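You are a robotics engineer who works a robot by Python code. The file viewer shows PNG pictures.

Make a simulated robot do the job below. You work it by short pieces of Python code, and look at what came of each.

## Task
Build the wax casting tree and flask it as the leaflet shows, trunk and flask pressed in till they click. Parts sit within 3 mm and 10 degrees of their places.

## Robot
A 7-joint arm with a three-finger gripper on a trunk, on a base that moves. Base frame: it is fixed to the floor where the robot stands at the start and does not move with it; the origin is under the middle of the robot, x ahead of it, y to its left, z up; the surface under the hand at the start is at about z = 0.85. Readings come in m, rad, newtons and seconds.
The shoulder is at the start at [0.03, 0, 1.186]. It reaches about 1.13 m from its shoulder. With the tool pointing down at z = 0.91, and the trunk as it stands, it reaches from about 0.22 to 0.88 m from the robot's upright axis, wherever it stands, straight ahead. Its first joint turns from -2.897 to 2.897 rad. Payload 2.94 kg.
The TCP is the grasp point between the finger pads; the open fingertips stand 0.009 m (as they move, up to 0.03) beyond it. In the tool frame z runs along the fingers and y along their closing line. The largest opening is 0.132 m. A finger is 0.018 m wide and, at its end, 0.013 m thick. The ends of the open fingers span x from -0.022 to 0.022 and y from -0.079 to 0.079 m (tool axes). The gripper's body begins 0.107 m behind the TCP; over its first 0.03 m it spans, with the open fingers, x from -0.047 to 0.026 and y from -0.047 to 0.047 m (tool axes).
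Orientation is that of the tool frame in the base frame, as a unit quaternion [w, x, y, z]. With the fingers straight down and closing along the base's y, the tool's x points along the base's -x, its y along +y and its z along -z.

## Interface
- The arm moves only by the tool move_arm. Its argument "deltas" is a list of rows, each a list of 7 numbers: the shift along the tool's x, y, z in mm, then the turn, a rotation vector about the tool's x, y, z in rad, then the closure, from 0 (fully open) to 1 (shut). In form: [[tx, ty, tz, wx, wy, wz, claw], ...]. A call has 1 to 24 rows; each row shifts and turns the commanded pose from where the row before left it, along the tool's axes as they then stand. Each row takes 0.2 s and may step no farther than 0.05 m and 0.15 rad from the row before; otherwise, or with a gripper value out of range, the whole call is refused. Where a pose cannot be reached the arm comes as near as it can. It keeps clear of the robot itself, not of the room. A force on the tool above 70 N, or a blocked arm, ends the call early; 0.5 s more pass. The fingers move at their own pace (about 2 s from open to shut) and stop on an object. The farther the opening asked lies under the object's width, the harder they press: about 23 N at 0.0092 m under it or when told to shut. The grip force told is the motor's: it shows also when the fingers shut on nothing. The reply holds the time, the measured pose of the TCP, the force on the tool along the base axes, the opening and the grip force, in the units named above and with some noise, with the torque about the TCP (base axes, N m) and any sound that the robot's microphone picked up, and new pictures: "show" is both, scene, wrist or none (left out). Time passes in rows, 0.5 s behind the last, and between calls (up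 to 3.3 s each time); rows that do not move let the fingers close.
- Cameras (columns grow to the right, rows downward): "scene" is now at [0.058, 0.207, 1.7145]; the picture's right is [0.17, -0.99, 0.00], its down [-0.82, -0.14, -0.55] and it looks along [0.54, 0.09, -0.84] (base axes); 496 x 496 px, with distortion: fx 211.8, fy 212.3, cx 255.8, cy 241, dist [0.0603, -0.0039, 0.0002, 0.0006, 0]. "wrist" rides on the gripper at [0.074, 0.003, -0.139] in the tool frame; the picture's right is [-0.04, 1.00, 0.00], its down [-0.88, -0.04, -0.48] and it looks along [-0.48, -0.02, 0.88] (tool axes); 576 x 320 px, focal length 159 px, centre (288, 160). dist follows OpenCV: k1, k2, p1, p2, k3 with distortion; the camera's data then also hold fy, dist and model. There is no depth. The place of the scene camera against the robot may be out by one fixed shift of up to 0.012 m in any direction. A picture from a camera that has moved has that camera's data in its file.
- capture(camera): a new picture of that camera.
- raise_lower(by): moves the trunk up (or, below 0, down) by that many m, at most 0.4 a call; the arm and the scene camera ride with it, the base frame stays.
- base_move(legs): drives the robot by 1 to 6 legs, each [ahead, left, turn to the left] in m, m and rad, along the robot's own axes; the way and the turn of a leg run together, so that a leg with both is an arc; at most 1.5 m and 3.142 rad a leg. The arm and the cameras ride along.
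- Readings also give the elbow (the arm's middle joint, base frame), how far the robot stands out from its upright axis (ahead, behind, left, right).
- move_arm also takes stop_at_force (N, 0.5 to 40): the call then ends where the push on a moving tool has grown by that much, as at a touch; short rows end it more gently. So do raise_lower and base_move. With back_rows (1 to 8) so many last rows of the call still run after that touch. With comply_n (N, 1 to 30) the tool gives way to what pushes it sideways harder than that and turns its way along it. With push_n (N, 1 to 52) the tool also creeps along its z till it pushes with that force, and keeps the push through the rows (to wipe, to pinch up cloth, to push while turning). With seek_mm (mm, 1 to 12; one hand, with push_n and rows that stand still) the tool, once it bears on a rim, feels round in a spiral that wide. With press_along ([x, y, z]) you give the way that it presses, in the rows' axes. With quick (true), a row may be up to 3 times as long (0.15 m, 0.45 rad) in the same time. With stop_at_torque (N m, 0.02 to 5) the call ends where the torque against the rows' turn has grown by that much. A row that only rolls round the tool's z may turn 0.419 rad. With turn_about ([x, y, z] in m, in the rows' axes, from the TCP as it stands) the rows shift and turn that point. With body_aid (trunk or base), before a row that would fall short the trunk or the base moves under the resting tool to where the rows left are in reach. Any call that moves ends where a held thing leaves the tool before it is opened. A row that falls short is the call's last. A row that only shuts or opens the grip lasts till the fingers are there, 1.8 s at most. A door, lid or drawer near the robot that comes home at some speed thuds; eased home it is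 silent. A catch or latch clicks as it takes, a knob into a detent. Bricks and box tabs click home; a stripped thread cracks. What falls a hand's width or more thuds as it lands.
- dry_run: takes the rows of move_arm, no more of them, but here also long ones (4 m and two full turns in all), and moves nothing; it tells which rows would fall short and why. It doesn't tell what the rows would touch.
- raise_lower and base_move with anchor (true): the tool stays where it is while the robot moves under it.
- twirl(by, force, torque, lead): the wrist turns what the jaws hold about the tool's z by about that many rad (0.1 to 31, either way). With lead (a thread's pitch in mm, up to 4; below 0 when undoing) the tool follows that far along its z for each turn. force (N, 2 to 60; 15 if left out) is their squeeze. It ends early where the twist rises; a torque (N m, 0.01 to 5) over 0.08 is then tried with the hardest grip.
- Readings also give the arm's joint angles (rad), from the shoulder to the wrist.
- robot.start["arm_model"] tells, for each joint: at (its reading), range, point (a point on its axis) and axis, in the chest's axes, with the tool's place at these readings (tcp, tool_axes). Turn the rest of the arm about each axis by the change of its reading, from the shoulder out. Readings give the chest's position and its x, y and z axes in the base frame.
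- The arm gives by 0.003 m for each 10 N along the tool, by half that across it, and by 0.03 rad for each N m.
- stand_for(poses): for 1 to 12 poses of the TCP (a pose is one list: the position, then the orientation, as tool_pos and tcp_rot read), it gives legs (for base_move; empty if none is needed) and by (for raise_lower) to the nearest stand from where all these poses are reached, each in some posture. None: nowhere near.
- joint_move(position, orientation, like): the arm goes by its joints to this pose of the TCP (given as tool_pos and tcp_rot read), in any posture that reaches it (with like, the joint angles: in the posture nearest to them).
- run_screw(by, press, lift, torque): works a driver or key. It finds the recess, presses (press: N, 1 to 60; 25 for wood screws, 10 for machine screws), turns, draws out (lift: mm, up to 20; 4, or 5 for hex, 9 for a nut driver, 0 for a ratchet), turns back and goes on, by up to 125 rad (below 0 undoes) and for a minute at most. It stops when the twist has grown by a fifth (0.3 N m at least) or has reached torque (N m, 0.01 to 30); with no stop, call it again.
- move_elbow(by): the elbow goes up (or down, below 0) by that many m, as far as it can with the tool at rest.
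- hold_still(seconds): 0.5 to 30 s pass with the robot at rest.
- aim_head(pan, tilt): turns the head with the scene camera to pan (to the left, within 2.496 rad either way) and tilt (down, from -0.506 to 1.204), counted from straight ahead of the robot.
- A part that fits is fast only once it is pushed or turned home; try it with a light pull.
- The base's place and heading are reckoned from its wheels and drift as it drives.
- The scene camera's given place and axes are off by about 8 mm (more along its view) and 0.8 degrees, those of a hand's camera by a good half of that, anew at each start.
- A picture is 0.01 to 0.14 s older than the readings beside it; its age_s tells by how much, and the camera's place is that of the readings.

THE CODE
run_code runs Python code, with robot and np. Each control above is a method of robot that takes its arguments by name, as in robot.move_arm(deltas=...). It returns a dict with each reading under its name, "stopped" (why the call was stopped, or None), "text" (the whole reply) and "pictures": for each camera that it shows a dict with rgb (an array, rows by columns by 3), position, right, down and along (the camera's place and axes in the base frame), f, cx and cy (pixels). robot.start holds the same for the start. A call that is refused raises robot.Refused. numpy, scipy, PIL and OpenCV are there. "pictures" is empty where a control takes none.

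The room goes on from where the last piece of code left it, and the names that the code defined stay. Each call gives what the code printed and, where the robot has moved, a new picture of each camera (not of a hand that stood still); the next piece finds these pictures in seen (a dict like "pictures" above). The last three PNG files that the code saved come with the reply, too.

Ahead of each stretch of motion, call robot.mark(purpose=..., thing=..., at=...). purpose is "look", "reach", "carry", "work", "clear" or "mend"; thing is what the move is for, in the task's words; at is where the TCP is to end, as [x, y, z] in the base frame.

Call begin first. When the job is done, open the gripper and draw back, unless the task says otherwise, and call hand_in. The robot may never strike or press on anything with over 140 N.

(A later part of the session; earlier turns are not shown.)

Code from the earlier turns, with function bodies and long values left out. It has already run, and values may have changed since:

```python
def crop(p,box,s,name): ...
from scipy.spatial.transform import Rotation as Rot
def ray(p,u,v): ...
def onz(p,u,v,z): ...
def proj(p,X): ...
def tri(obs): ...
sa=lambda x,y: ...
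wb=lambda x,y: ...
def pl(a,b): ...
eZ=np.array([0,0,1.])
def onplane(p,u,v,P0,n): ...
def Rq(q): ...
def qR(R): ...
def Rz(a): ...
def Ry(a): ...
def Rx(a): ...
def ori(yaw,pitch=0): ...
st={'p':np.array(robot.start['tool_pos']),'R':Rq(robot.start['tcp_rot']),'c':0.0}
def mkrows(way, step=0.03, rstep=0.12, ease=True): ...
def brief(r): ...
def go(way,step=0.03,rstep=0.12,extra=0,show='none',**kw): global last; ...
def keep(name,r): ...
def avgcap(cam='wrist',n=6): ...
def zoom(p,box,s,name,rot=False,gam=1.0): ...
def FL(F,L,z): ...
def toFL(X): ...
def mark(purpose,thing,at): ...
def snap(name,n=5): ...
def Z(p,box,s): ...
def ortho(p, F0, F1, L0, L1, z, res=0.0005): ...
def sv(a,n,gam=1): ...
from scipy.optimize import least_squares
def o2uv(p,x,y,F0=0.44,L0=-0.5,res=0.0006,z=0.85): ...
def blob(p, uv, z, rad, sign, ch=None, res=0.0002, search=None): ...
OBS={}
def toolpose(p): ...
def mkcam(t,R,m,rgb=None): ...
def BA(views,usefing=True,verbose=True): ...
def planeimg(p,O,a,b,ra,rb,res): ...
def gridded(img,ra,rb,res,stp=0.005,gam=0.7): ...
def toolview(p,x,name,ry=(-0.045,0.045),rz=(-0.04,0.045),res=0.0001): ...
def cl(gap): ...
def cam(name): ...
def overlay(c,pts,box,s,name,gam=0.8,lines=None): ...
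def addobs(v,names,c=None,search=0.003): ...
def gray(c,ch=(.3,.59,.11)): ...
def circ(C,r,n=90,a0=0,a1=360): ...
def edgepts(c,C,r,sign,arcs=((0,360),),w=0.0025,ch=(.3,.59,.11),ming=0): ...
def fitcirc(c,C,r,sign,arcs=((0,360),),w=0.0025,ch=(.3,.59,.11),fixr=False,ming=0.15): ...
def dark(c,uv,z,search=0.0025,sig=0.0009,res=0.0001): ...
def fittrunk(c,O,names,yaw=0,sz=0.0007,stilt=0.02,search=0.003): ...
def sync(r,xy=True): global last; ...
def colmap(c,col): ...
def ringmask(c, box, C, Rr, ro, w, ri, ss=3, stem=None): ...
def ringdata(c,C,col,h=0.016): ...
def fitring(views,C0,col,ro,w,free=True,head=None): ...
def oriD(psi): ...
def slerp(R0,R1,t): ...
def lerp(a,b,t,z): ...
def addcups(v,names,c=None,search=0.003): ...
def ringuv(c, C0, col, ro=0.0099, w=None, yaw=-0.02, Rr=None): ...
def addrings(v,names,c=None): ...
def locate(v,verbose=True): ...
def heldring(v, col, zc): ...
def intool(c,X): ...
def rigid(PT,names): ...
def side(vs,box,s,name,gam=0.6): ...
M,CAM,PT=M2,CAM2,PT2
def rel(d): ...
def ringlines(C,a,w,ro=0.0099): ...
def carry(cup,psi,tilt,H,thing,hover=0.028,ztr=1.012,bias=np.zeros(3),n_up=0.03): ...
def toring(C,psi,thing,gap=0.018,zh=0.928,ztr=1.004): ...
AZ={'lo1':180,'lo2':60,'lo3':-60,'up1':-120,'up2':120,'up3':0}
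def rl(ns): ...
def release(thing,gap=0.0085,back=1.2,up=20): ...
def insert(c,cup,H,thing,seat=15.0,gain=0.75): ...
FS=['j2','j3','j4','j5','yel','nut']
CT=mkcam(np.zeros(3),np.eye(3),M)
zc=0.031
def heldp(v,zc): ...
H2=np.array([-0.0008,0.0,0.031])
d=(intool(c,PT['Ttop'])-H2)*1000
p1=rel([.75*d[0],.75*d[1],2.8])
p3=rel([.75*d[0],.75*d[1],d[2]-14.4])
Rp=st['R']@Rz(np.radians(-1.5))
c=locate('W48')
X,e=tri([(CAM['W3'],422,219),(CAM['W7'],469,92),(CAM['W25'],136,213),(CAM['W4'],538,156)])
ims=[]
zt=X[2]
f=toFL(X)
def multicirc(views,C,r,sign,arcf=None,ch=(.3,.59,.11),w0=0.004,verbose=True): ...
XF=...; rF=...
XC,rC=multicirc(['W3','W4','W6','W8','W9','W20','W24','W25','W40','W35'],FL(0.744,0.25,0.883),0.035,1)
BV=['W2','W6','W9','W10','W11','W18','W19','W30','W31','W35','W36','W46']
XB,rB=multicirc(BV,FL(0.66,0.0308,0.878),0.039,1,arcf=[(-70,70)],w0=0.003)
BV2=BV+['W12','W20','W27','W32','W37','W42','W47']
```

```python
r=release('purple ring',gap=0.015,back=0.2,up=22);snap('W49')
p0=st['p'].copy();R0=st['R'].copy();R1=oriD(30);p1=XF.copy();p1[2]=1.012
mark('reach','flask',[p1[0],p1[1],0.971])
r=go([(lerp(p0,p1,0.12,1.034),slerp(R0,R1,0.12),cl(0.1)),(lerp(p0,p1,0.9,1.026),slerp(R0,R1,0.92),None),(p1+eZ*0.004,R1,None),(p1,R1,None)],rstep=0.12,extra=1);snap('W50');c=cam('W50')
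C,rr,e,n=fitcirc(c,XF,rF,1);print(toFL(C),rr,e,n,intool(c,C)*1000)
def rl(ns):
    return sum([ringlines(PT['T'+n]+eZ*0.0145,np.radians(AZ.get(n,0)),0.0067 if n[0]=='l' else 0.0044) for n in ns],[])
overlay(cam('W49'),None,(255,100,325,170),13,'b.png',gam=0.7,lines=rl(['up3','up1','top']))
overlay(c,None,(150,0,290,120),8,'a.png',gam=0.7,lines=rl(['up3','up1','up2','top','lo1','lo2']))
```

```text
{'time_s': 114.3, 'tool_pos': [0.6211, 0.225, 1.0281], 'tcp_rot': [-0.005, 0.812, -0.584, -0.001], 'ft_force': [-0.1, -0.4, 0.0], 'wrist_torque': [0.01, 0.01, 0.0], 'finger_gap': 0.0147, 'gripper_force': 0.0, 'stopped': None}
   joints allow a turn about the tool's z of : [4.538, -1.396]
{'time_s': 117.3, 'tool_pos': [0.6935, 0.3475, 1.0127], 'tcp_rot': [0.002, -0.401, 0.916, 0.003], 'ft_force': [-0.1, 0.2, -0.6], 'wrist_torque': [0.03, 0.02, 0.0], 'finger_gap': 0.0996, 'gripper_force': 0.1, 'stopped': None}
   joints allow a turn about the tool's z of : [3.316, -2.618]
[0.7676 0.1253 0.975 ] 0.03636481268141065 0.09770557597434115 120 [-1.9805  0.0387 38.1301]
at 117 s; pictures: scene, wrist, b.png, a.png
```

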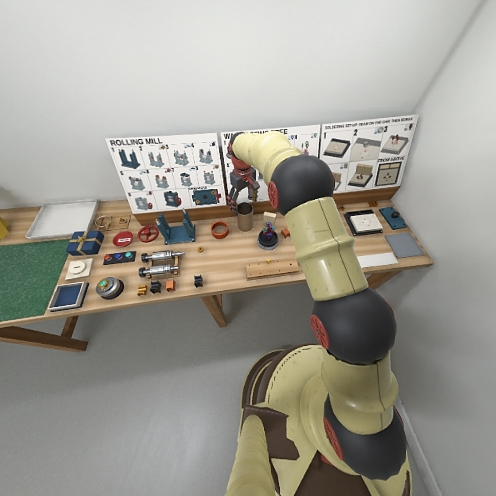

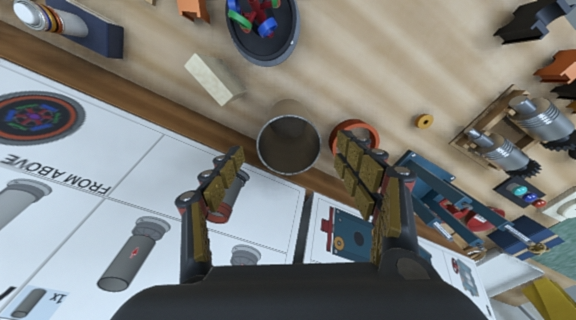

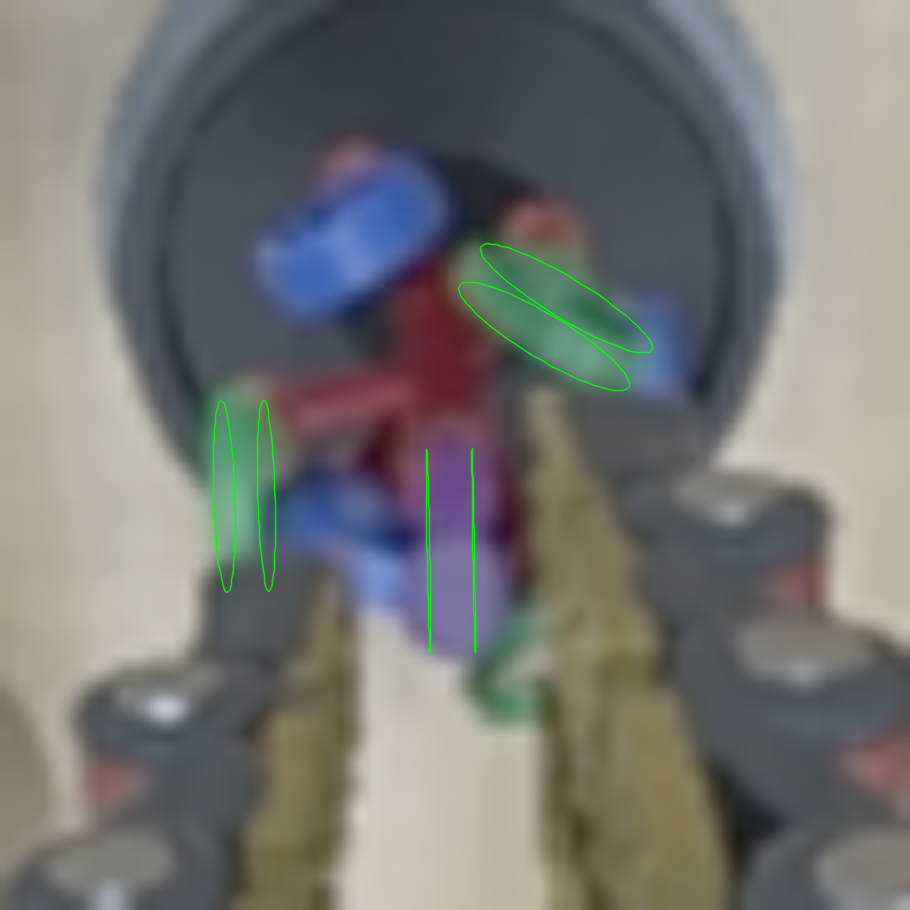

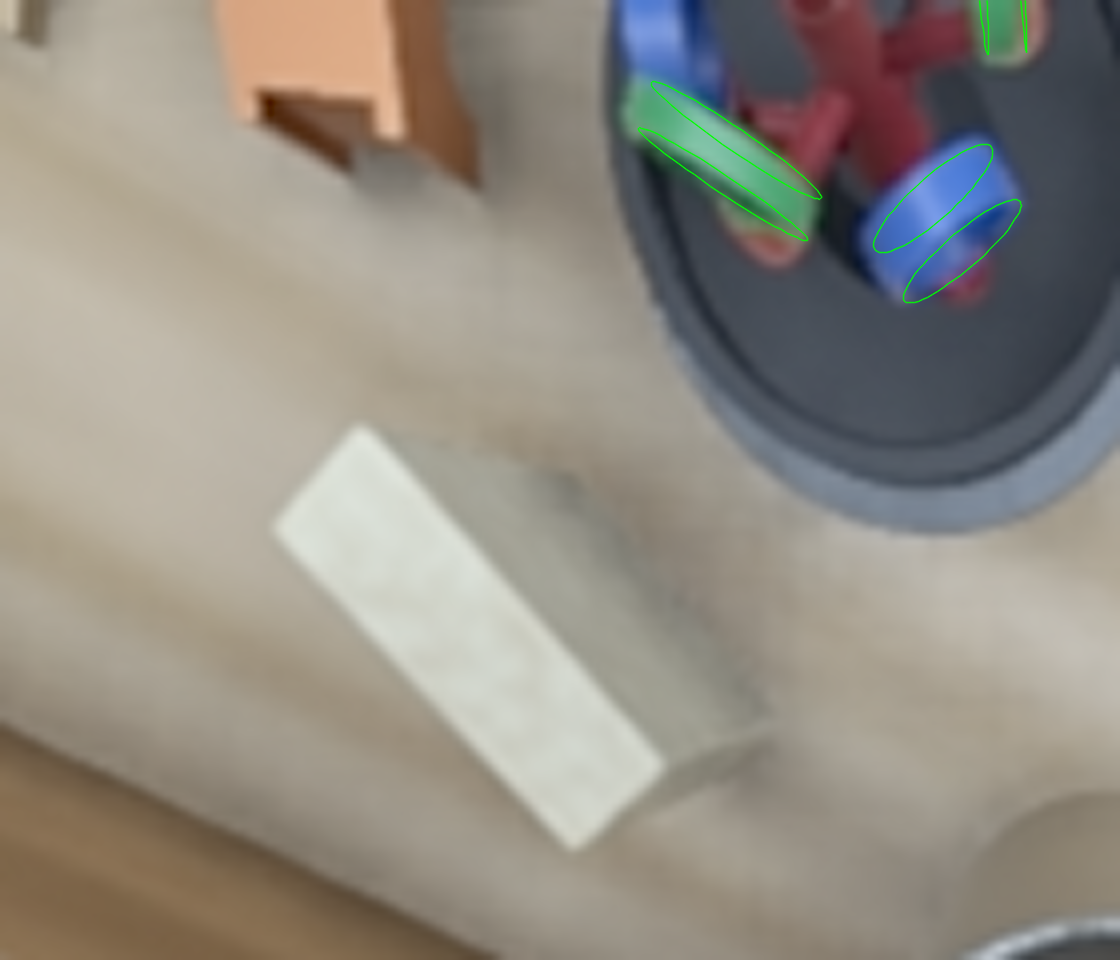

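```python
pg=rel([-1.5,0,42]);mark('reach','flask',pg)
r=go([(rel([-1.5,0,36]),None,None),(pg,None,None),(None,None,cl(0.060))],step=0.02,extra=1);snap('W51');c=cam('W51')
C,rr,e,n=fitcirc(c,XF,rF,1,arcs=((-30,90),(150,270)));print(toFL(C),rr,e,n,intool(c,C)*1000)
Cb,rr,e,n=fitcirc(c,XF*[1,1,0]+eZ*0.85,0.038,1,arcs=((160,260),),fixr=True);print(toFL(Cb),rr,e,n,intool(c,Cb)*1000)
overlay(c,None,(220,80,360,230),6,'a.png',gam=0.7,lines=[circ(C,rF),circ(Cb,0.038,a0=150,a1=270)])
```

```text
{'time_s': 119.5, 'tool_pos': [0.6962, 0.3495, 0.9711], 'tcp_rot': [0.001, -0.401, 0.916, 0.002], 'ft_force': [-0.5, 0.5, -0.3], 'wrist_torque': [0.0, 0.03, 0.02], 'finger_gap': 0.0756, 'gripper_force': 22.7, 'stopped': None}
   mean force : [-0.38, 0.04, 0.45]
   joints allow a turn about the tool's z of : [3.316, -2.618]
[0.7684 0.1257 0.975 ] 0.03635795155224632 0.09678580005030926 80 [ 0.713   0.5838 -4.2205]
[0.7679 0.1253 0.85  ] 0.038 0.10280045674296995 33 [  1.7665   0.1431 120.7638]
at 120 s; pictures: scene, wrist, a.png
```

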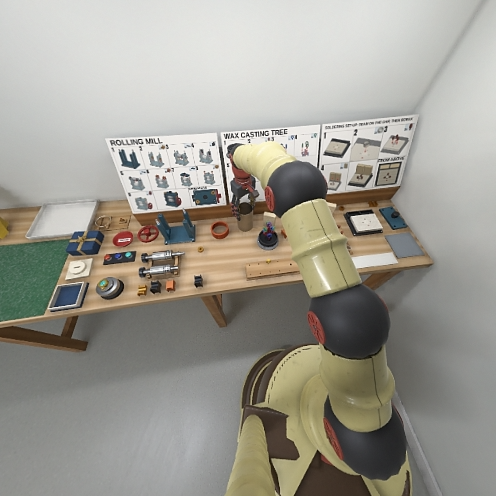

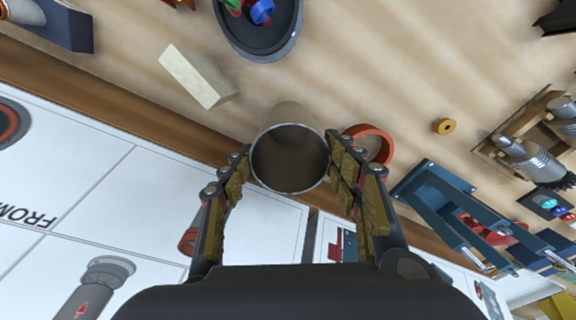

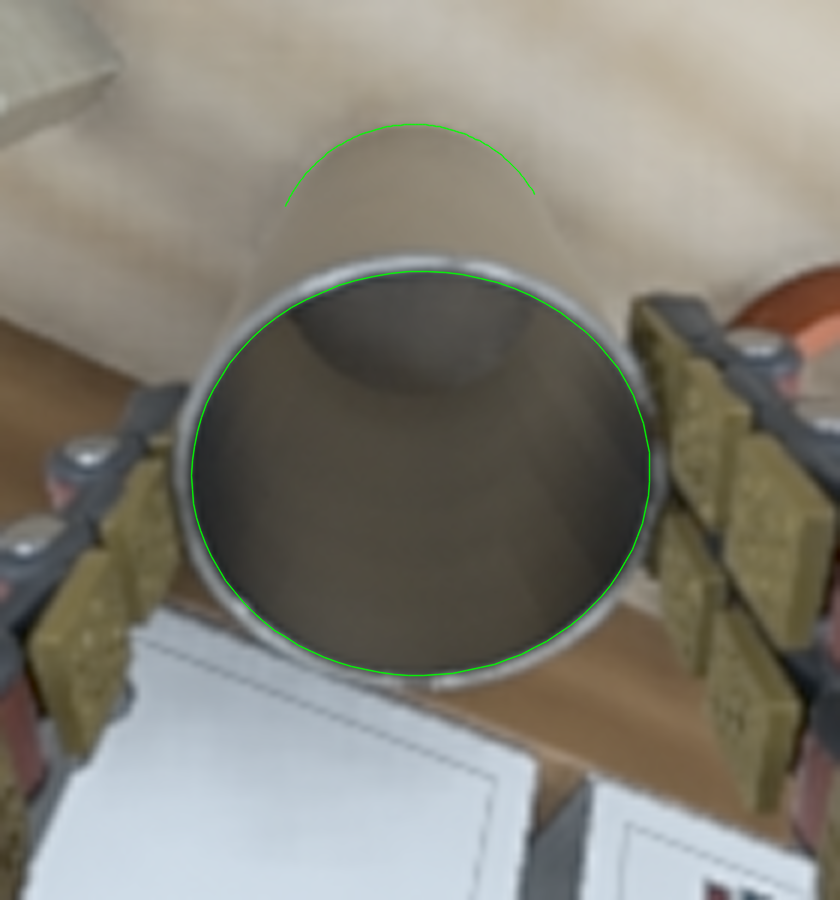

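```python
HF=np.array([0.0014,0.0003,0.121])
p0=st['p'].copy();R1=st['R'].copy();p1=XB-R1@HF;p1[2]=p0[2]+0.148
mark('carry','flask',[p1[0],p1[1],p0[2]+0.023])
r=go([(p0+eZ*0.008,None,None),(p0+eZ*0.028,None,None),(lerp(p0,p1,0.1,p0[2]+0.11),None,None),(lerp(p0,p1,0.3,p0[2]+0.155),None,None),(lerp(p0,p1,0.85,p0[2]+0.16),None,None),(lerp(p0,p1,0.97,p0[2]+0.154),None,None),(p1,None,None)],extra=2);snap('W52');c=cam('W52')
def heldflask(c,zt=-0.0042):
    T=c['t']+c['R']@np.array([0.0007,0.0006,zt]);Bt=c['t']+c['R']@np.array([HF[0],HF[1],zt+0.125])
    C,rr,e,n=fitcirc(c,T,rF,1,arcs=((-30,90),(150,270)));print('top',toFL(C),rr,e,n,intool(c,C)*1000)
    Cb,rr,e,n=fitcirc(c,Bt,0.038,0,arcs=((160,260),),fixr=True);print('bot',toFL(Cb),rr,e,n,intool(c,Cb)*1000)
    return C,Cb
C,Cb=heldflask(c)
overlay(c,None,(220,70,360,220),6,'a.png',gam=0.7,lines=[circ(C,rF),circ(Cb,0.038,a0=150,a1=270),circ(XB,0.044,a0=120,a1=300)])
```

```text
{'time_s': 122.5, 'tool_pos': [0.6215, 0.225, 1.1178], 'tcp_rot': [0.001, -0.401, 0.916, 0.002], 'ft_force': [-0.2, -0.2, -3.9], 'wrist_torque': [0.03, 0.0, -0.01], 'finger_gap': 0.0756, 'gripper_force': 22.6, 'stopped': None}
   mean force : [0.07, 0.1, -4.51]
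   joints allow a turn about the tool's z of : [3.316, -2.443]
top [0.6596 0.0295 1.1215] 0.036488616301064 0.11251039723274986 77 [ 0.6063  0.433  -4.1999]
bot [0.6587 0.0286 0.9965] 0.038 0.1059907786198043 34 [  2.2716  -0.0475 120.796 ]
at 123 s; pictures: scene, wrist, a.png
```

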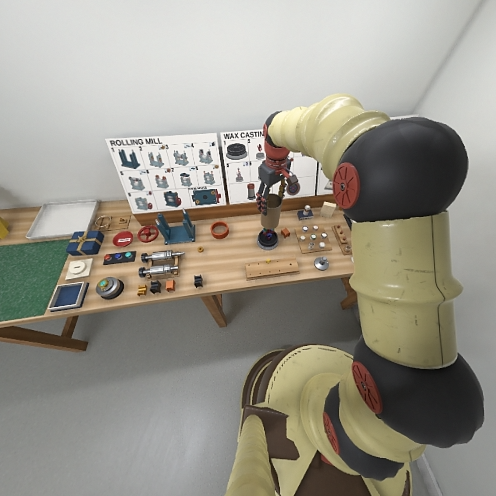

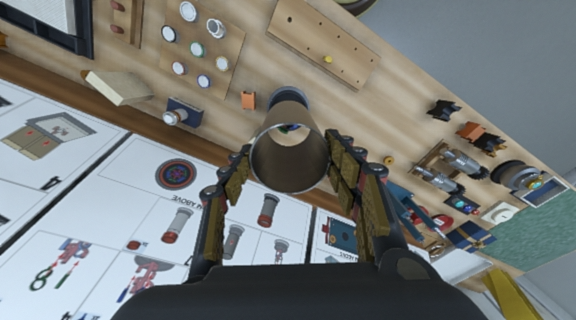

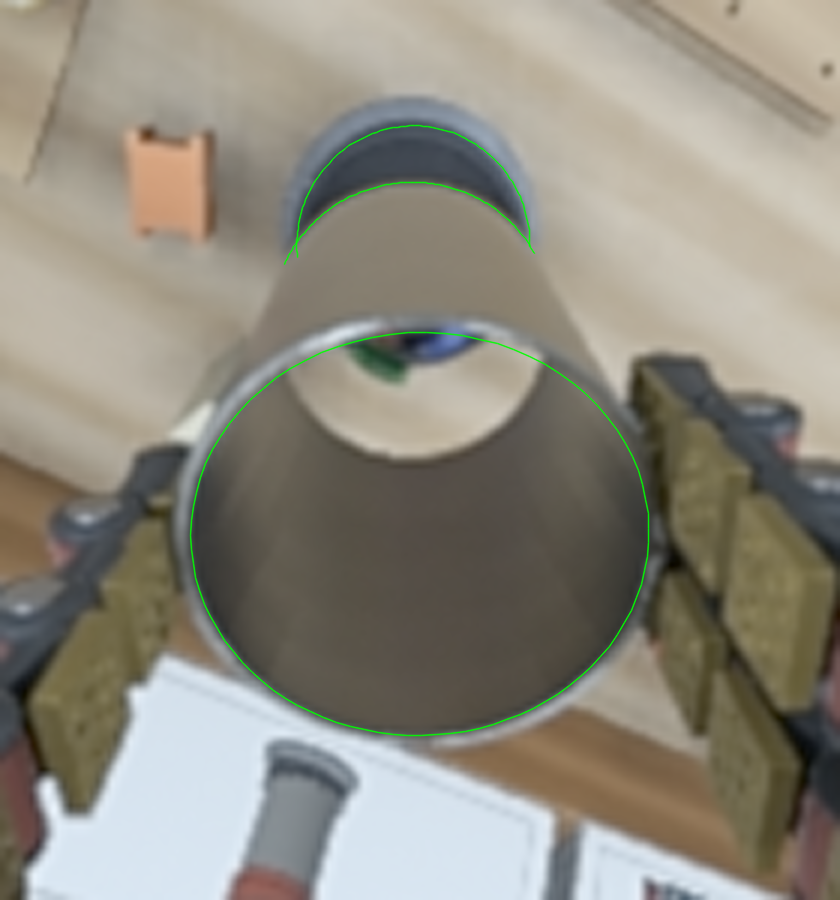

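```python
p0=st['p']+FL(0.0008,0.0013,0)
r=go([(p0-eZ*0.008,None,None),(p0-eZ*0.092,None,None),(p0-eZ*0.103,None,None),(p0-eZ*0.107,None,None)],step=0.021,extra=1);snap('W53')
addobs('W53',FS);c=locate('W53')
C,Cb=heldflask(c)
Cr,rr,e,n=fitcirc(c,XB,0.044,-1,arcs=((140,280),),fixr=True,w=0.002);print('lip',toFL(Cr),e,n,intool(c,Cr)*1000,intool(c,XB)*1000)
overlay(c,None,(245,80,335,160),11,'a.png',gam=0.7,lines=[circ(Cb,0.038,a0=150,a1=270),circ(XB,0.044,a0=120,a1=300)])
```

```text
{'time_s': 124.4, 'tool_pos': [0.6198, 0.2277, 1.0097], 'tcp_rot': [0.001, -0.401, 0.916, 0.002], 'ft_force': [0.2, -0.1, -3.5], 'wrist_torque': [0.0, 0.03, -0.01], 'finger_gap': 0.0756, 'gripper_force': 23.3, 'stopped': None}
   joints allow a turn about the tool's z of : [3.316, -2.443]
W53 corr [ 0.0474 -0.2236 -0.2465  1.4611  0.4524 -0.7221] {'nut': 0.52, 'j2': 0.3, 'j3': 0.15, 'j4': 0.5, 'j5': 0.14, 'yel': 0.23}
top [0.6594 0.0322 1.0135] 0.036341999908001237 0.10032666962758383 80 [ 0.5582  0.5825 -4.1997]
bot [0.6584 0.0313 0.8885] 0.038 0.09571307801436307 34 [  2.2316  -0.2224 120.795 ]
lip [0.6603 0.0308 0.8833] 0.21246498300921818 29 [  0.8098  -1.6277 125.9904] [  1.3286  -1.4778 125.9896]
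at 124 s; pictures: scene, wrist, a.png
```

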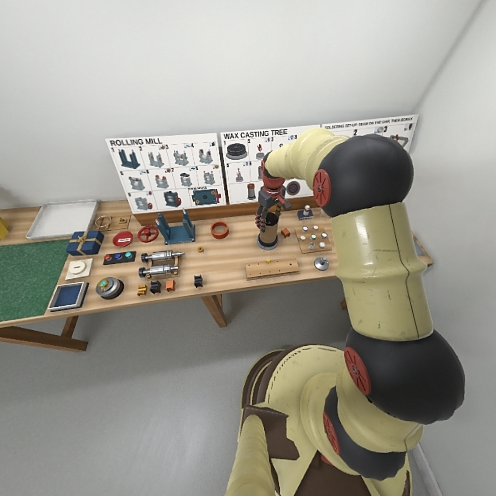

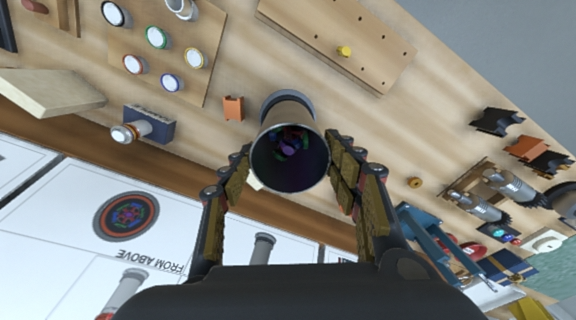

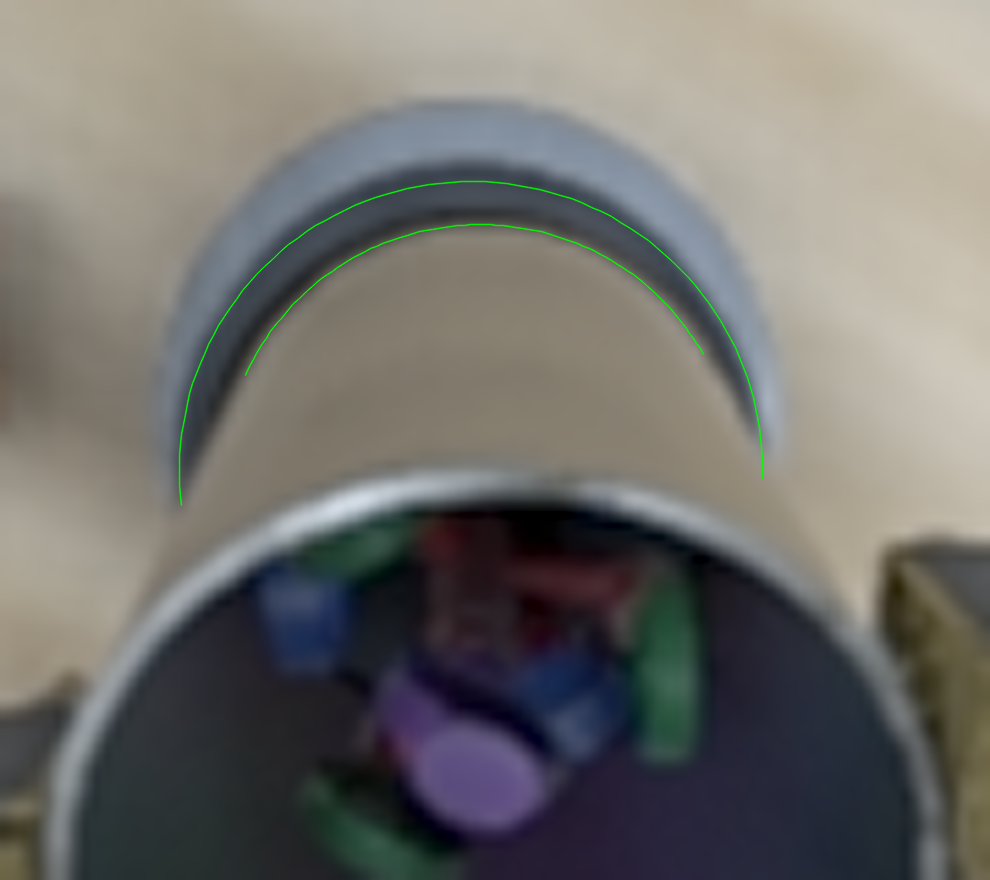

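```python
d=(C-Cb)*[1,1,0];rv=-0.125*eZ;w=np.cross(rv,d)/0.125**2
Rp=Rot.from_rotvec(w).as_matrix()@st['R'];rem=((XB+Cr)/2-Cb-d*0.97)*[1,1,0];print(toFL(rem)*1000)
p1=st['p']+0.85*rem-eZ*0.002;p2=p1-eZ*0.0145
mark('work','flask',p2)
r=go([(p1,Rp,None),(p2,None,None)],step=0.0026,extra=1,stop_at_force=8);print(r['text']);snap('W54')
addobs('W54',FS);c=locate('W54')
C,Cb=heldflask(c)
overlay(c,None,(245,80,335,160),11,'a.png',gam=0.7,lines=[circ(Cb,0.038,a0=150,a1=270),circ(XB,0.044,a0=120,a1=300)])
```

```text
[ 0.6814 -1.3539  0.    ]
{'time_s': 126.1, 'tool_pos': [0.6219, 0.2261, 1.0046], 'tcp_rot': [0.004, -0.4, 0.916, 0.006], 'ft_force': [-0.7, -0.4, -2.7], 'wrist_torque': [0.0, -0.05, 0.0], 'finger_gap': 0.0756, 'gripper_force': 22.9, 'stopped': "stopped in row 6: the force on the tool changed by as much as was asked; the commanded pose now lies on the row's line, as far along as the tool got"}
   joints allow a turn about the tool's z of : [3.316, -2.443]
   stopped in row 6 : the force on the tool changed by as much as was asked; the commanded pose now lies on the row's line, as far along as the tool got
time_s: 126.1
tool_pos: [0.6219, 0.2261, 1.0046]
tcp_rot: [0.004, -0.4, 0.916, 0.006]
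ft_force: [-0.7, -0.4, -2.7]
wrist_torque: [0.0, -0.05, 0.0]
finger_gap: 0.0756
gripper_force: 22.9
joint angles: [-0.36, 0.38, 0.476, 1.405, 0.017, 0.864, -0.476]
elbow: [0.291, 0.0979, 1.5085]
joints allow a turn about the tool's z of: [3.316, -2.443]
trunk travel left (down, up): [-0.25, 0.29]
robot x, y, heading: [0.0027, -0.0018, 0.002]
stands out: [0.683, 0.27, 0.29, 0.27]
chest position: [0.0063, 0.0034, 1.1866]
chest axes: [[1.0, 0.0, -0.0052], [0.0, 1.0, -0.0028], [0.0052, 0.0028, 1.0]]
head pan, tilt: [0.166, 0.986]
stopped in row 6: the force on the tool changed by as much as was asked; the commanded pose now lies on the row's line, as far along as the tool got
W54 corr [-0.5616 -0.777  -0.0785  1.6599  0.9805  0.698 ] {'nut': 0.25, 'j2': 1.0, 'j3': 0.32, 'j4': 0.6, 'j5': 0.11, 'yel': 0.35}
top [0.6605 0.0301 1.0086] 0.036494905745320286 0.09514584323905978 80 [ 0.3178  0.5919 -4.194 ]
bot [0.66   0.0303 0.8836] 0.038 0.10007300639745462 34 [  2.6203   0.1079 120.7793]
at 126 s; pictures: scene, wrist, a.png
```

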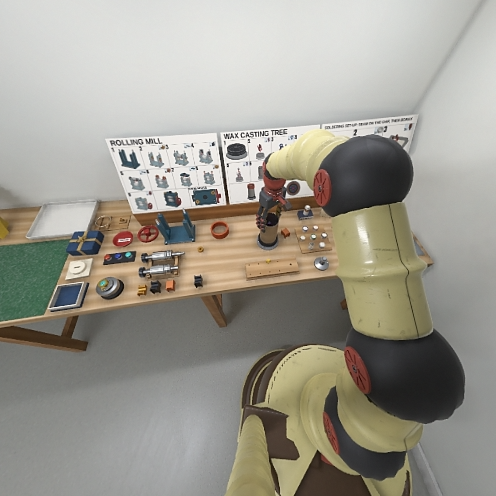

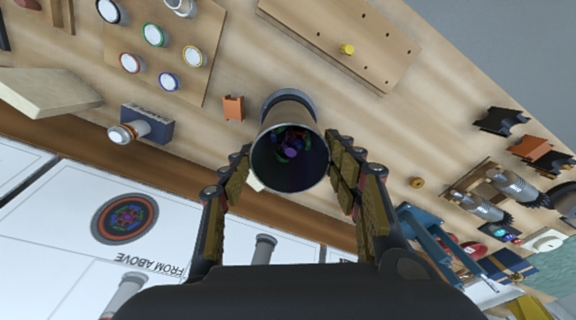

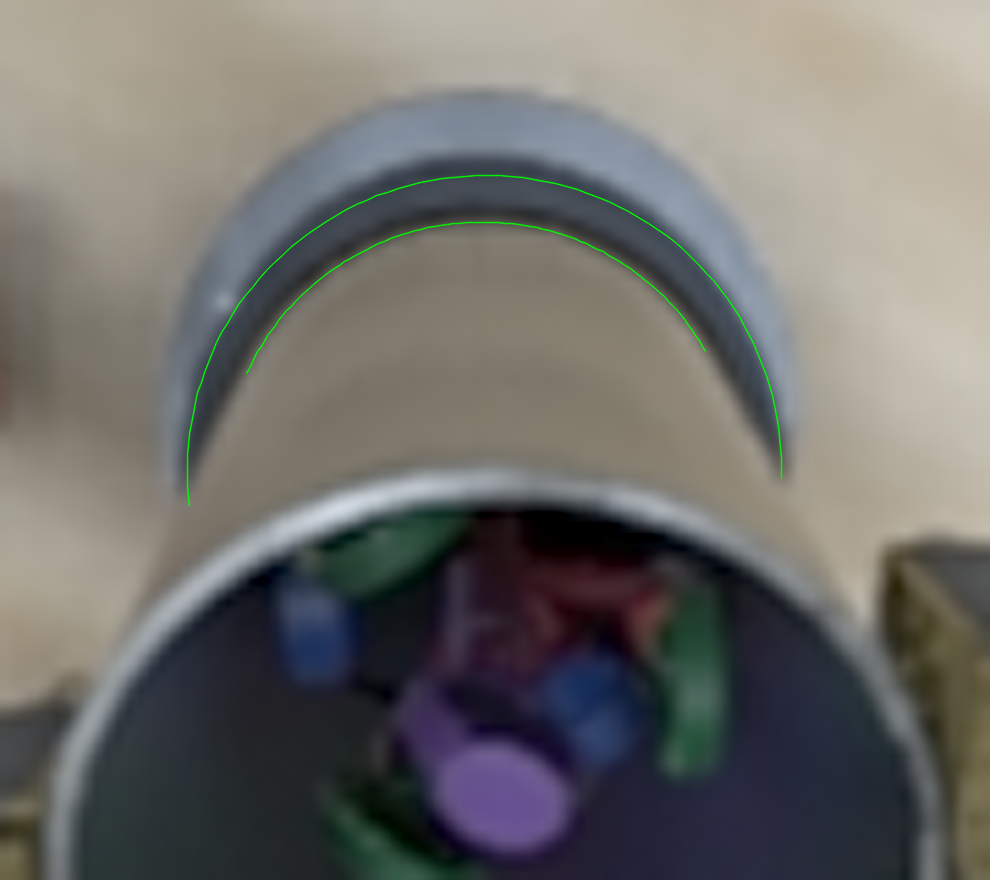

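```python
r=robot.move_arm(deltas=[[0]*6+[st['c']]]*3,push_n=22,seek_mm=2.5);last=r;print(r['text']);snap('W55')
addobs('W55',FS[1:]);c=locate('W55')
C,Cb=heldflask(c)
overlay(c,None,(235,80,345,200),8,'a.png',gam=0.7,lines=[circ(Cb,0.038,a0=150,a1=270),circ(XB,0.044,a0=120,a1=300),circ(C,0.0364)])
```

```text
time_s: 130.7
tool_pos: [0.6223, 0.2268, 0.9897]
tcp_rot: [-0.011, -0.401, 0.916, 0.006]
ft_force: [-2.1, -0.6, -2.8]
mean force: [-2.03, -0.24, 4.79]
wrist_torque: [-0.1, 0.11, 0.03]
finger_gap: 0.0756
gripper_force: 22.8
joint angles: [-0.36, 0.417, 0.476, 1.382, 0.016, 0.883, -0.476]
elbow: [0.302, 0.1012, 1.4966]
joints allow a turn about the tool's z of: [3.491, -2.443]
the tool went since the first touch: [0.0003, 0.0002, -0.0149]
trunk travel left (down, up): [-0.25, 0.29]
robot x, y, heading: [0.0027, -0.0018, 0.002]
stands out: [0.691, 0.27, 0.29, 0.27]
chest position: [0.0064, 0.0034, 1.1864]
chest axes: [[1.0, 0.0, -0.0052], [0.0, 1.0, -0.0028], [0.0052, 0.0028, 1.0]]
head pan, tilt: [0.166, 0.986]
heard: snap
stopped in row 3: it sank and bears again, or is held from two sides; the commanded pose is now the measured one
W55 corr [-0.6532 -0.252  -0.2487  0.9387  0.9701  0.3479] {'nut': 0.32, 'j3': 0.14, 'j4': 0.26, 'j5': 0.39, 'yel': 0.51}
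top [0.6625 0.032  0.9938] 0.037681596836618425 0.09510478567777494 80 [-1.8337  1.0366 -4.2267]
bot [0.6601 0.0313 0.8689] 0.038 0.28382124602081144 34 [ -1.1656  -0.8748 120.7404]
at 131 s; pictures: scene, wrist, a.png
```

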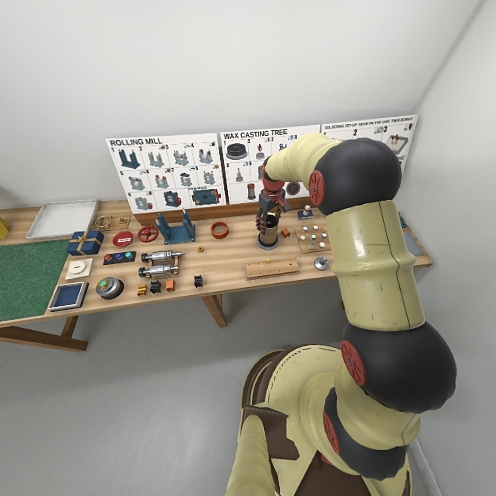

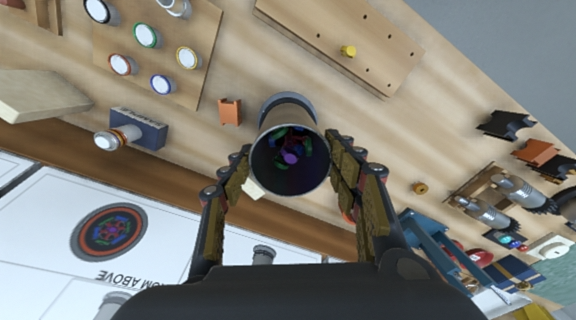

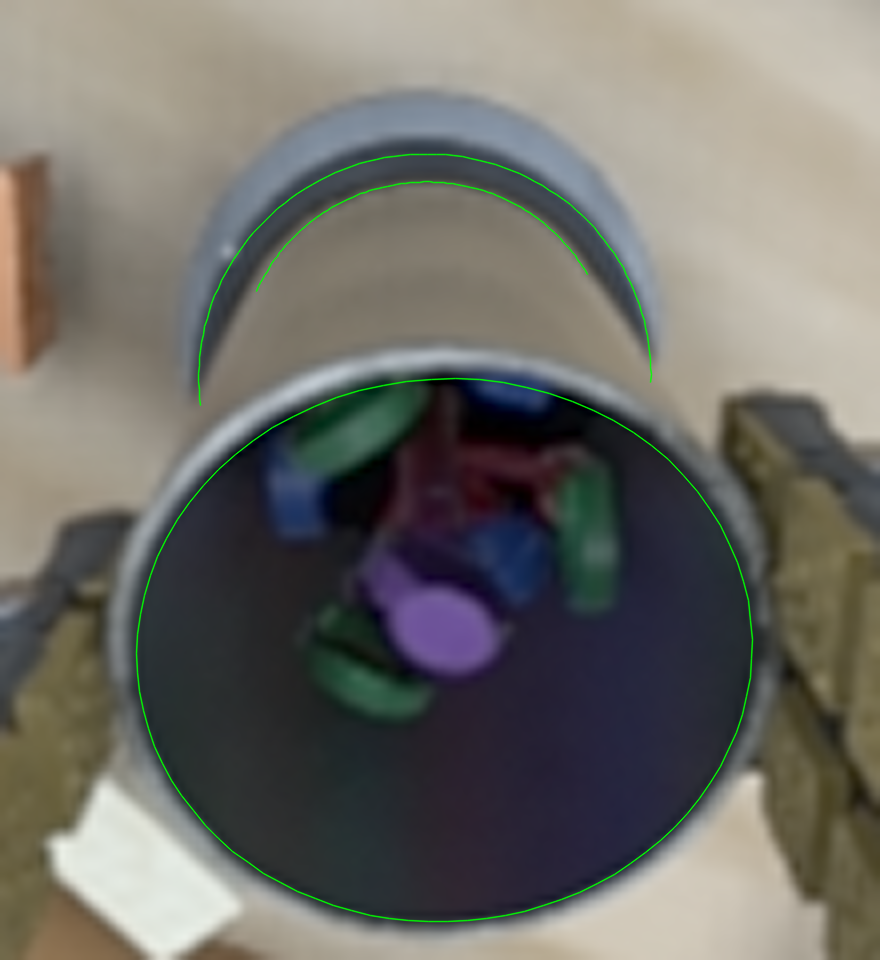

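```python
st['R']=CAM['W55']['R'].copy();st['p']=CAM['W55']['t'].copy()
mark('work','flask',st['p']+eZ*0.001)
r=go([(st['p']+eZ*0.002,None,None)],step=0.001,extra=3);print(r['text'])
```

```text
{'time_s': 131.7, 'tool_pos': [0.6223, 0.2268, 0.9898], 'tcp_rot': [-0.008, -0.401, 0.916, 0.006], 'ft_force': [-0.8, 0.7, -9.1], 'wrist_torque': [-0.14, -0.03, -0.01], 'finger_gap': 0.0756, 'gripper_force': 22.7, 'stopped': None}
   mean force : [-1.18, 0.48, -9.14]
   joints allow a turn about the tool's z of : [3.491, -2.443]
time_s: 131.7
tool_pos: [0.6223, 0.2268, 0.9898]
tcp_rot: [-0.008, -0.401, 0.916, 0.006]
ft_force: [-0.8, 0.7, -9.1]
mean force: [-1.18, 0.48, -9.14]
wrist_torque: [-0.14, -0.03, -0.01]
finger_gap: 0.0756
gripper_force: 22.7
joint angles: [-0.36, 0.412, 0.476, 1.386, 0.014, 0.878, -0.475]
elbow: [0.3026, 0.1, 1.4977]
joints allow a turn about the tool's z of: [3.491, -2.443]
trunk travel left (down, up): [-0.25, 0.29]
robot x, y, heading: [0.0027, -0.0018, 0.002]
stands out: [0.69, 0.27, 0.291, 0.27]
chest position: [0.007, 0.0041, 1.1855]
chest axes: [[1.0, 0.0, -0.0059], [0.0, 1.0, -0.0032], [0.0059, 0.0032, 1.0]]
head pan, tilt: [0.166, 0.986]
at 132 s; pictures: scene, wrist
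```

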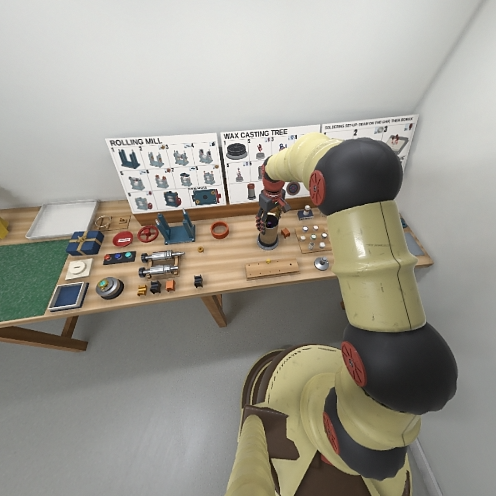

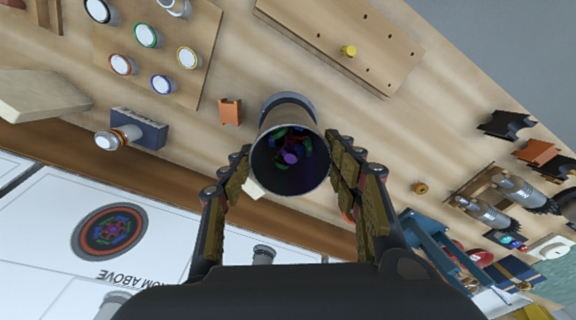

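```python
p0=st['p'].copy();R1=oriD(30);pu=XB.copy();pu[2]=1.036
mark('clear','flask',pu)
r=go([(p0-eZ*0.0025,None,None),(None,None,cl(0.106)),(pu,R1,None)],step=0.025);snap('W56')
p0=st['p'].copy();p1=XC.copy();p1[2]=0.918
mark('reach','collar',[p1[0],p1[1],0.885])
r=go([(lerp(p0,p1,0.1,1.043),None,None),(lerp(p0,p1,0.55,1.036),None,None),(lerp(p0,p1,0.82,0.995),None,None),(lerp(p0,p1,0.98,0.94),None,None),(p1+eZ*0.005,None,None),(p1,None,None)],step=0.035,extra=1);snap('W57');c=cam('W57')
Cc,rr,e,n=fitcirc(c,XC,0.042,0);print(toFL(Cc),rr,e,n,intool(c,Cc)*1000)
Cc,rr,e,n=fitcirc(c,XC,0.035,1,arcs=((-70,130),));print(toFL(Cc),rr,e,n,intool(c,Cc)*1000)
overlay(c,None,(220,70,360,210),6,'b.png',gam=0.8,lines=[circ(Cc,0.035),circ(Cc,0.042)])
addobs('W56',FS);c=locate('W56')
Cf,rr,e,n=fitcirc(c,XB*[1,1,0]+eZ*0.998,0.0364,1);print('flask top',toFL(Cf),rr,e,n)
overlay(c,None,(240,90,340,190),10,'a.png',gam=0.55,lines=[circ(Cf,0.0364)]+rl(['top','up1','up2','up3']))
```

```text
{'time_s': 133.6, 'tool_pos': [0.6194, 0.2259, 1.0364], 'tcp_rot': [0.005, -0.401, 0.916, 0.002], 'ft_force': [-0.3, -0.4, -0.1], 'wrist_torque': [-0.01, 0.01, -0.01], 'finger_gap': 0.1054, 'gripper_force': 0.0, 'stopped': None}
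   joints allow a turn about the tool's z of : [3.316, -2.443]
{'time_s': 136.9, 'tool_pos': [0.6375, 0.464, 0.9204], 'tcp_rot': [0.004, -0.401, 0.916, 0.001], 'ft_force': [-0.4, 0.4, 0.0], 'wrist_torque': [-0.02, 0.03, 0.06], 'finger_gap': 0.1054, 'gripper_force': 0.0, 'stopped': None}
   joints allow a turn about the tool's z of : [3.142, -2.793]
[0.7448 0.2514 0.8817] 0.0418750309303344 0.19289102495392146 119 [ 2.0464  1.0146 38.0693]
[0.7449 0.2515 0.8817] 0.03545723362859257 0.20584309669795242 67 [ 1.9144  1.0113 38.0702]
W56 corr [-0.0781  0.6422 -0.5015  1.7835  0.3615 -0.9373] {'nut': 1.07, 'j2': 0.26, 'j3': 0.23, 'j4': 0.09, 'j5': 0.25, 'yel': 0.57}
flask top [0.6603 0.0306 0.998 ] 0.036109623955723286 0.10912873417377733 120
at 137 s; pictures: scene, wrist, b.png, a.png
```

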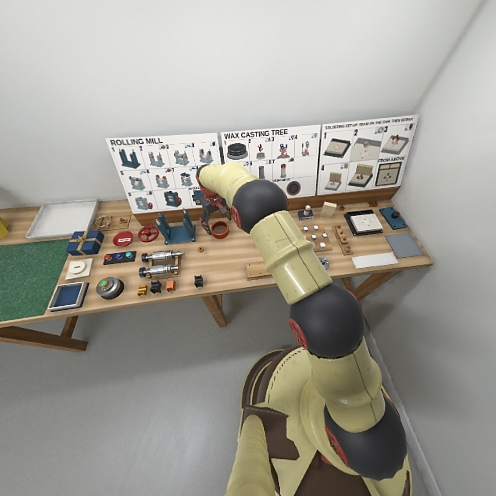

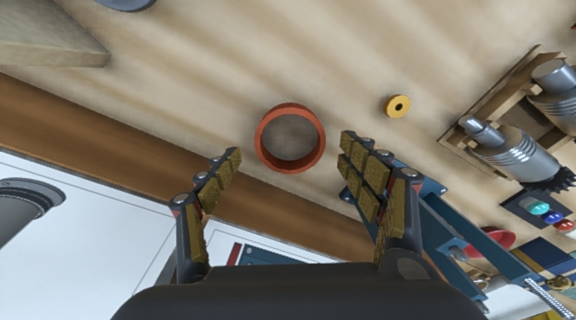

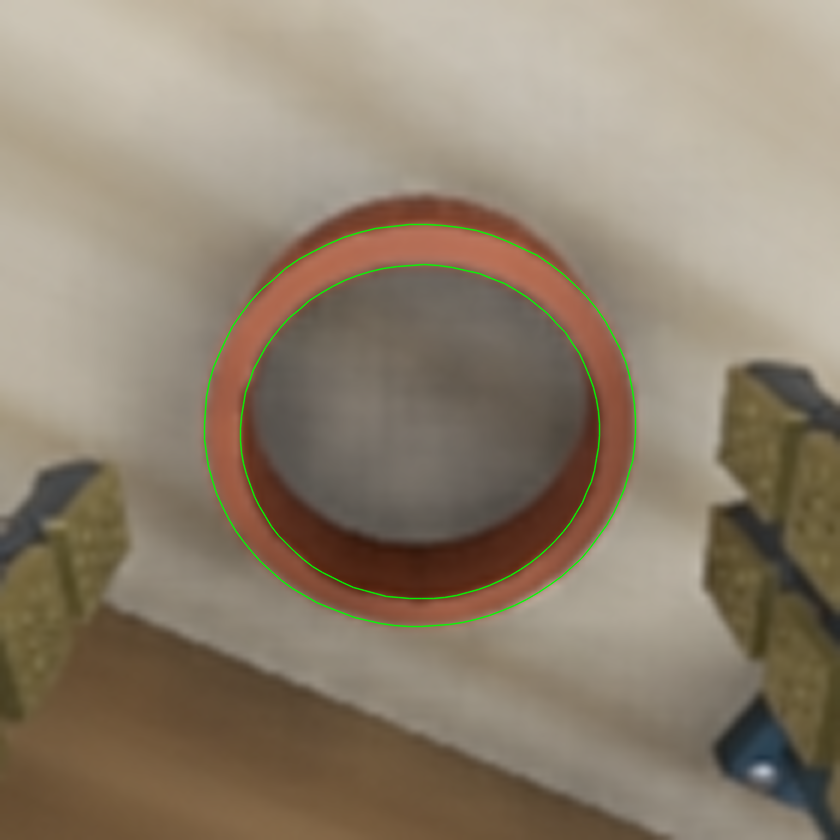

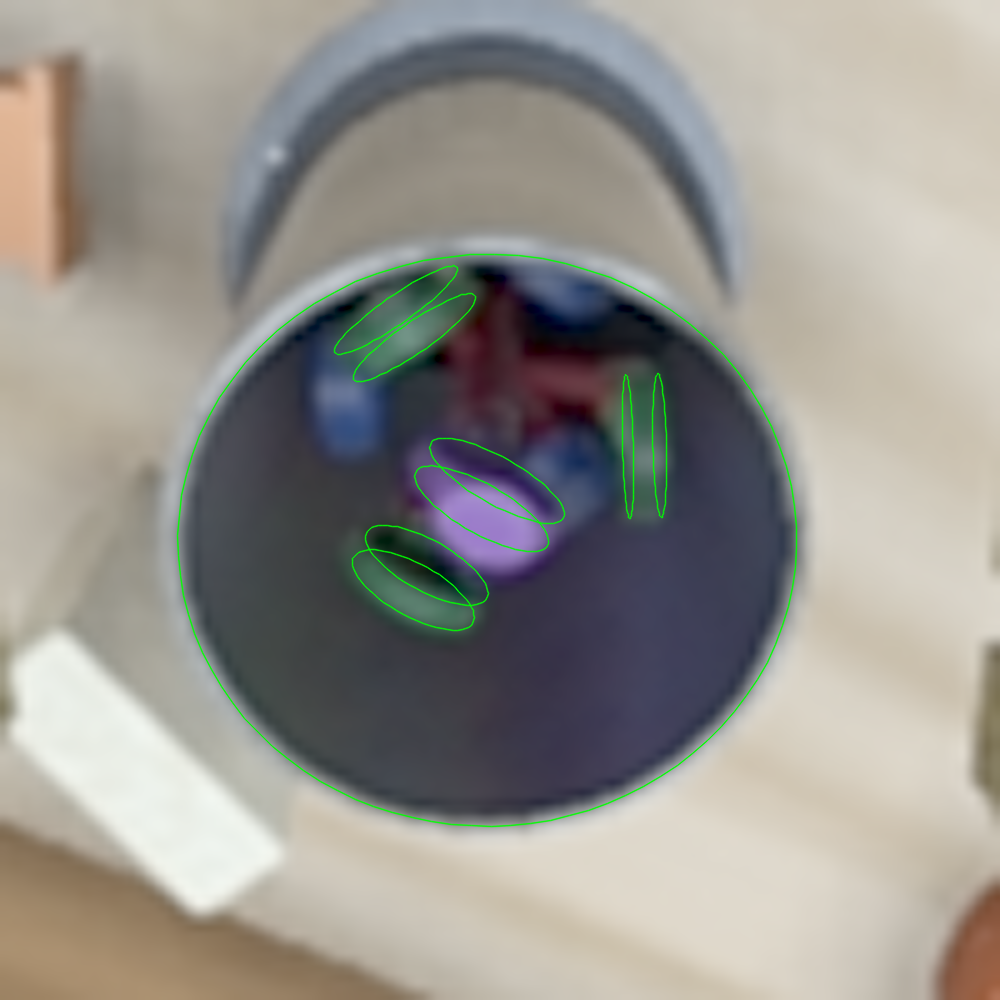

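```python
pg=rel([1.7,0.8,35]);mark('reach','collar',pg)
r=go([(rel([1.7,0.8,30]),None,None),(pg,None,None),(None,None,cl(0.075))],step=0.016,extra=1);snap('W58');c=cam('W58')
Cc,rr,e,n=fitcirc(c,XC,0.0354,1,arcs=((-70,130),));HC=intool(c,Cc);print(toFL(Cc),rr,e,n,HC*1000)
assert 0.080<r['finger_gap']<0.086
HCb=intool(c,Cc-eZ*0.032)
p0=st['p'].copy();R1=st['R'].copy();p1=Cf-R1@HCb+eZ*0.007
mark('carry','collar',p1-eZ*0.017)
r=go([(p0+eZ*0.008,None,None),(lerp(p0,p1,0.02,p0[2]+0.035),None,None),(lerp(p0,p1,0.2,1.0),None,None),(lerp(p0,p1,0.45,1.055),None,None),(lerp(p0,p1,0.88,1.057),None,None),(lerp(p0,p1,0.98,1.048),None,None),(p1,None,None)],step=0.035,extra=2);snap('W59')
addobs('W59',FS);c=locate('W59')
Cc,rr,e,n=fitcirc(c,c['t']+c['R']@HC,0.0354,1,arcs=((-70,130),));print(toFL(Cc),rr,e,n,intool(c,Cc)*1000,intool(c,Cf)*1000)
overlay(c,None,(225,75,355,205),7,'a.png',gam=0.7,lines=[circ(Cc,0.0354),circ(Cc,0.042),circ(XB,0.044,a0=120,a1=300)]+rl(['up1','up2']))
```

```text
{'time_s': 138.9, 'tool_pos': [0.6363, 0.4634, 0.8873], 'tcp_rot': [0.004, -0.401, 0.916, 0.0], 'ft_force': [-0.9, -0.7, 0.7], 'wrist_torque': [0.02, -0.01, -0.02], 'finger_gap': 0.0829, 'gripper_force': 18.6, 'stopped': None}
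   mean force : [-0.52, 0.03, 0.5]
   joints allow a turn about the tool's z of : [3.142, -2.793]
[0.7465 0.2518 0.8817] 0.035616361548121665 0.2633659255861301 67 [-0.7086 -0.1489  4.8692]
{'time_s': 142.4, 'tool_pos': [0.6189, 0.2267, 1.0455], 'tcp_rot': [0.004, -0.401, 0.916, 0.0], 'ft_force': [-0.4, -0.3, -0.6], 'wrist_torque': [-0.02, 0.01, 0.0], 'finger_gap': 0.0829, 'gripper_force': 18.3, 'stopped': None}
   mean force : [0.09, 0.14, -0.91]
   joints allow a turn about the tool's z of : [3.316, -2.443]
W59 corr [-0.0956 -0.2658 -1.4256  1.543   0.3622 -0.2721] {'nut': 0.44, 'j2': 0.32, 'j3': 0.23, 'j4': 0.66, 'j5': 0.1, 'yel': 0.38}
[0.6596 0.031  1.0389] 0.03541325926118648 0.10840957946151725 67 [-0.885   0.0253  4.87  ] [-1.0758 -0.627  45.7798]
at 142 s; pictures: scene, wrist, a.png
```

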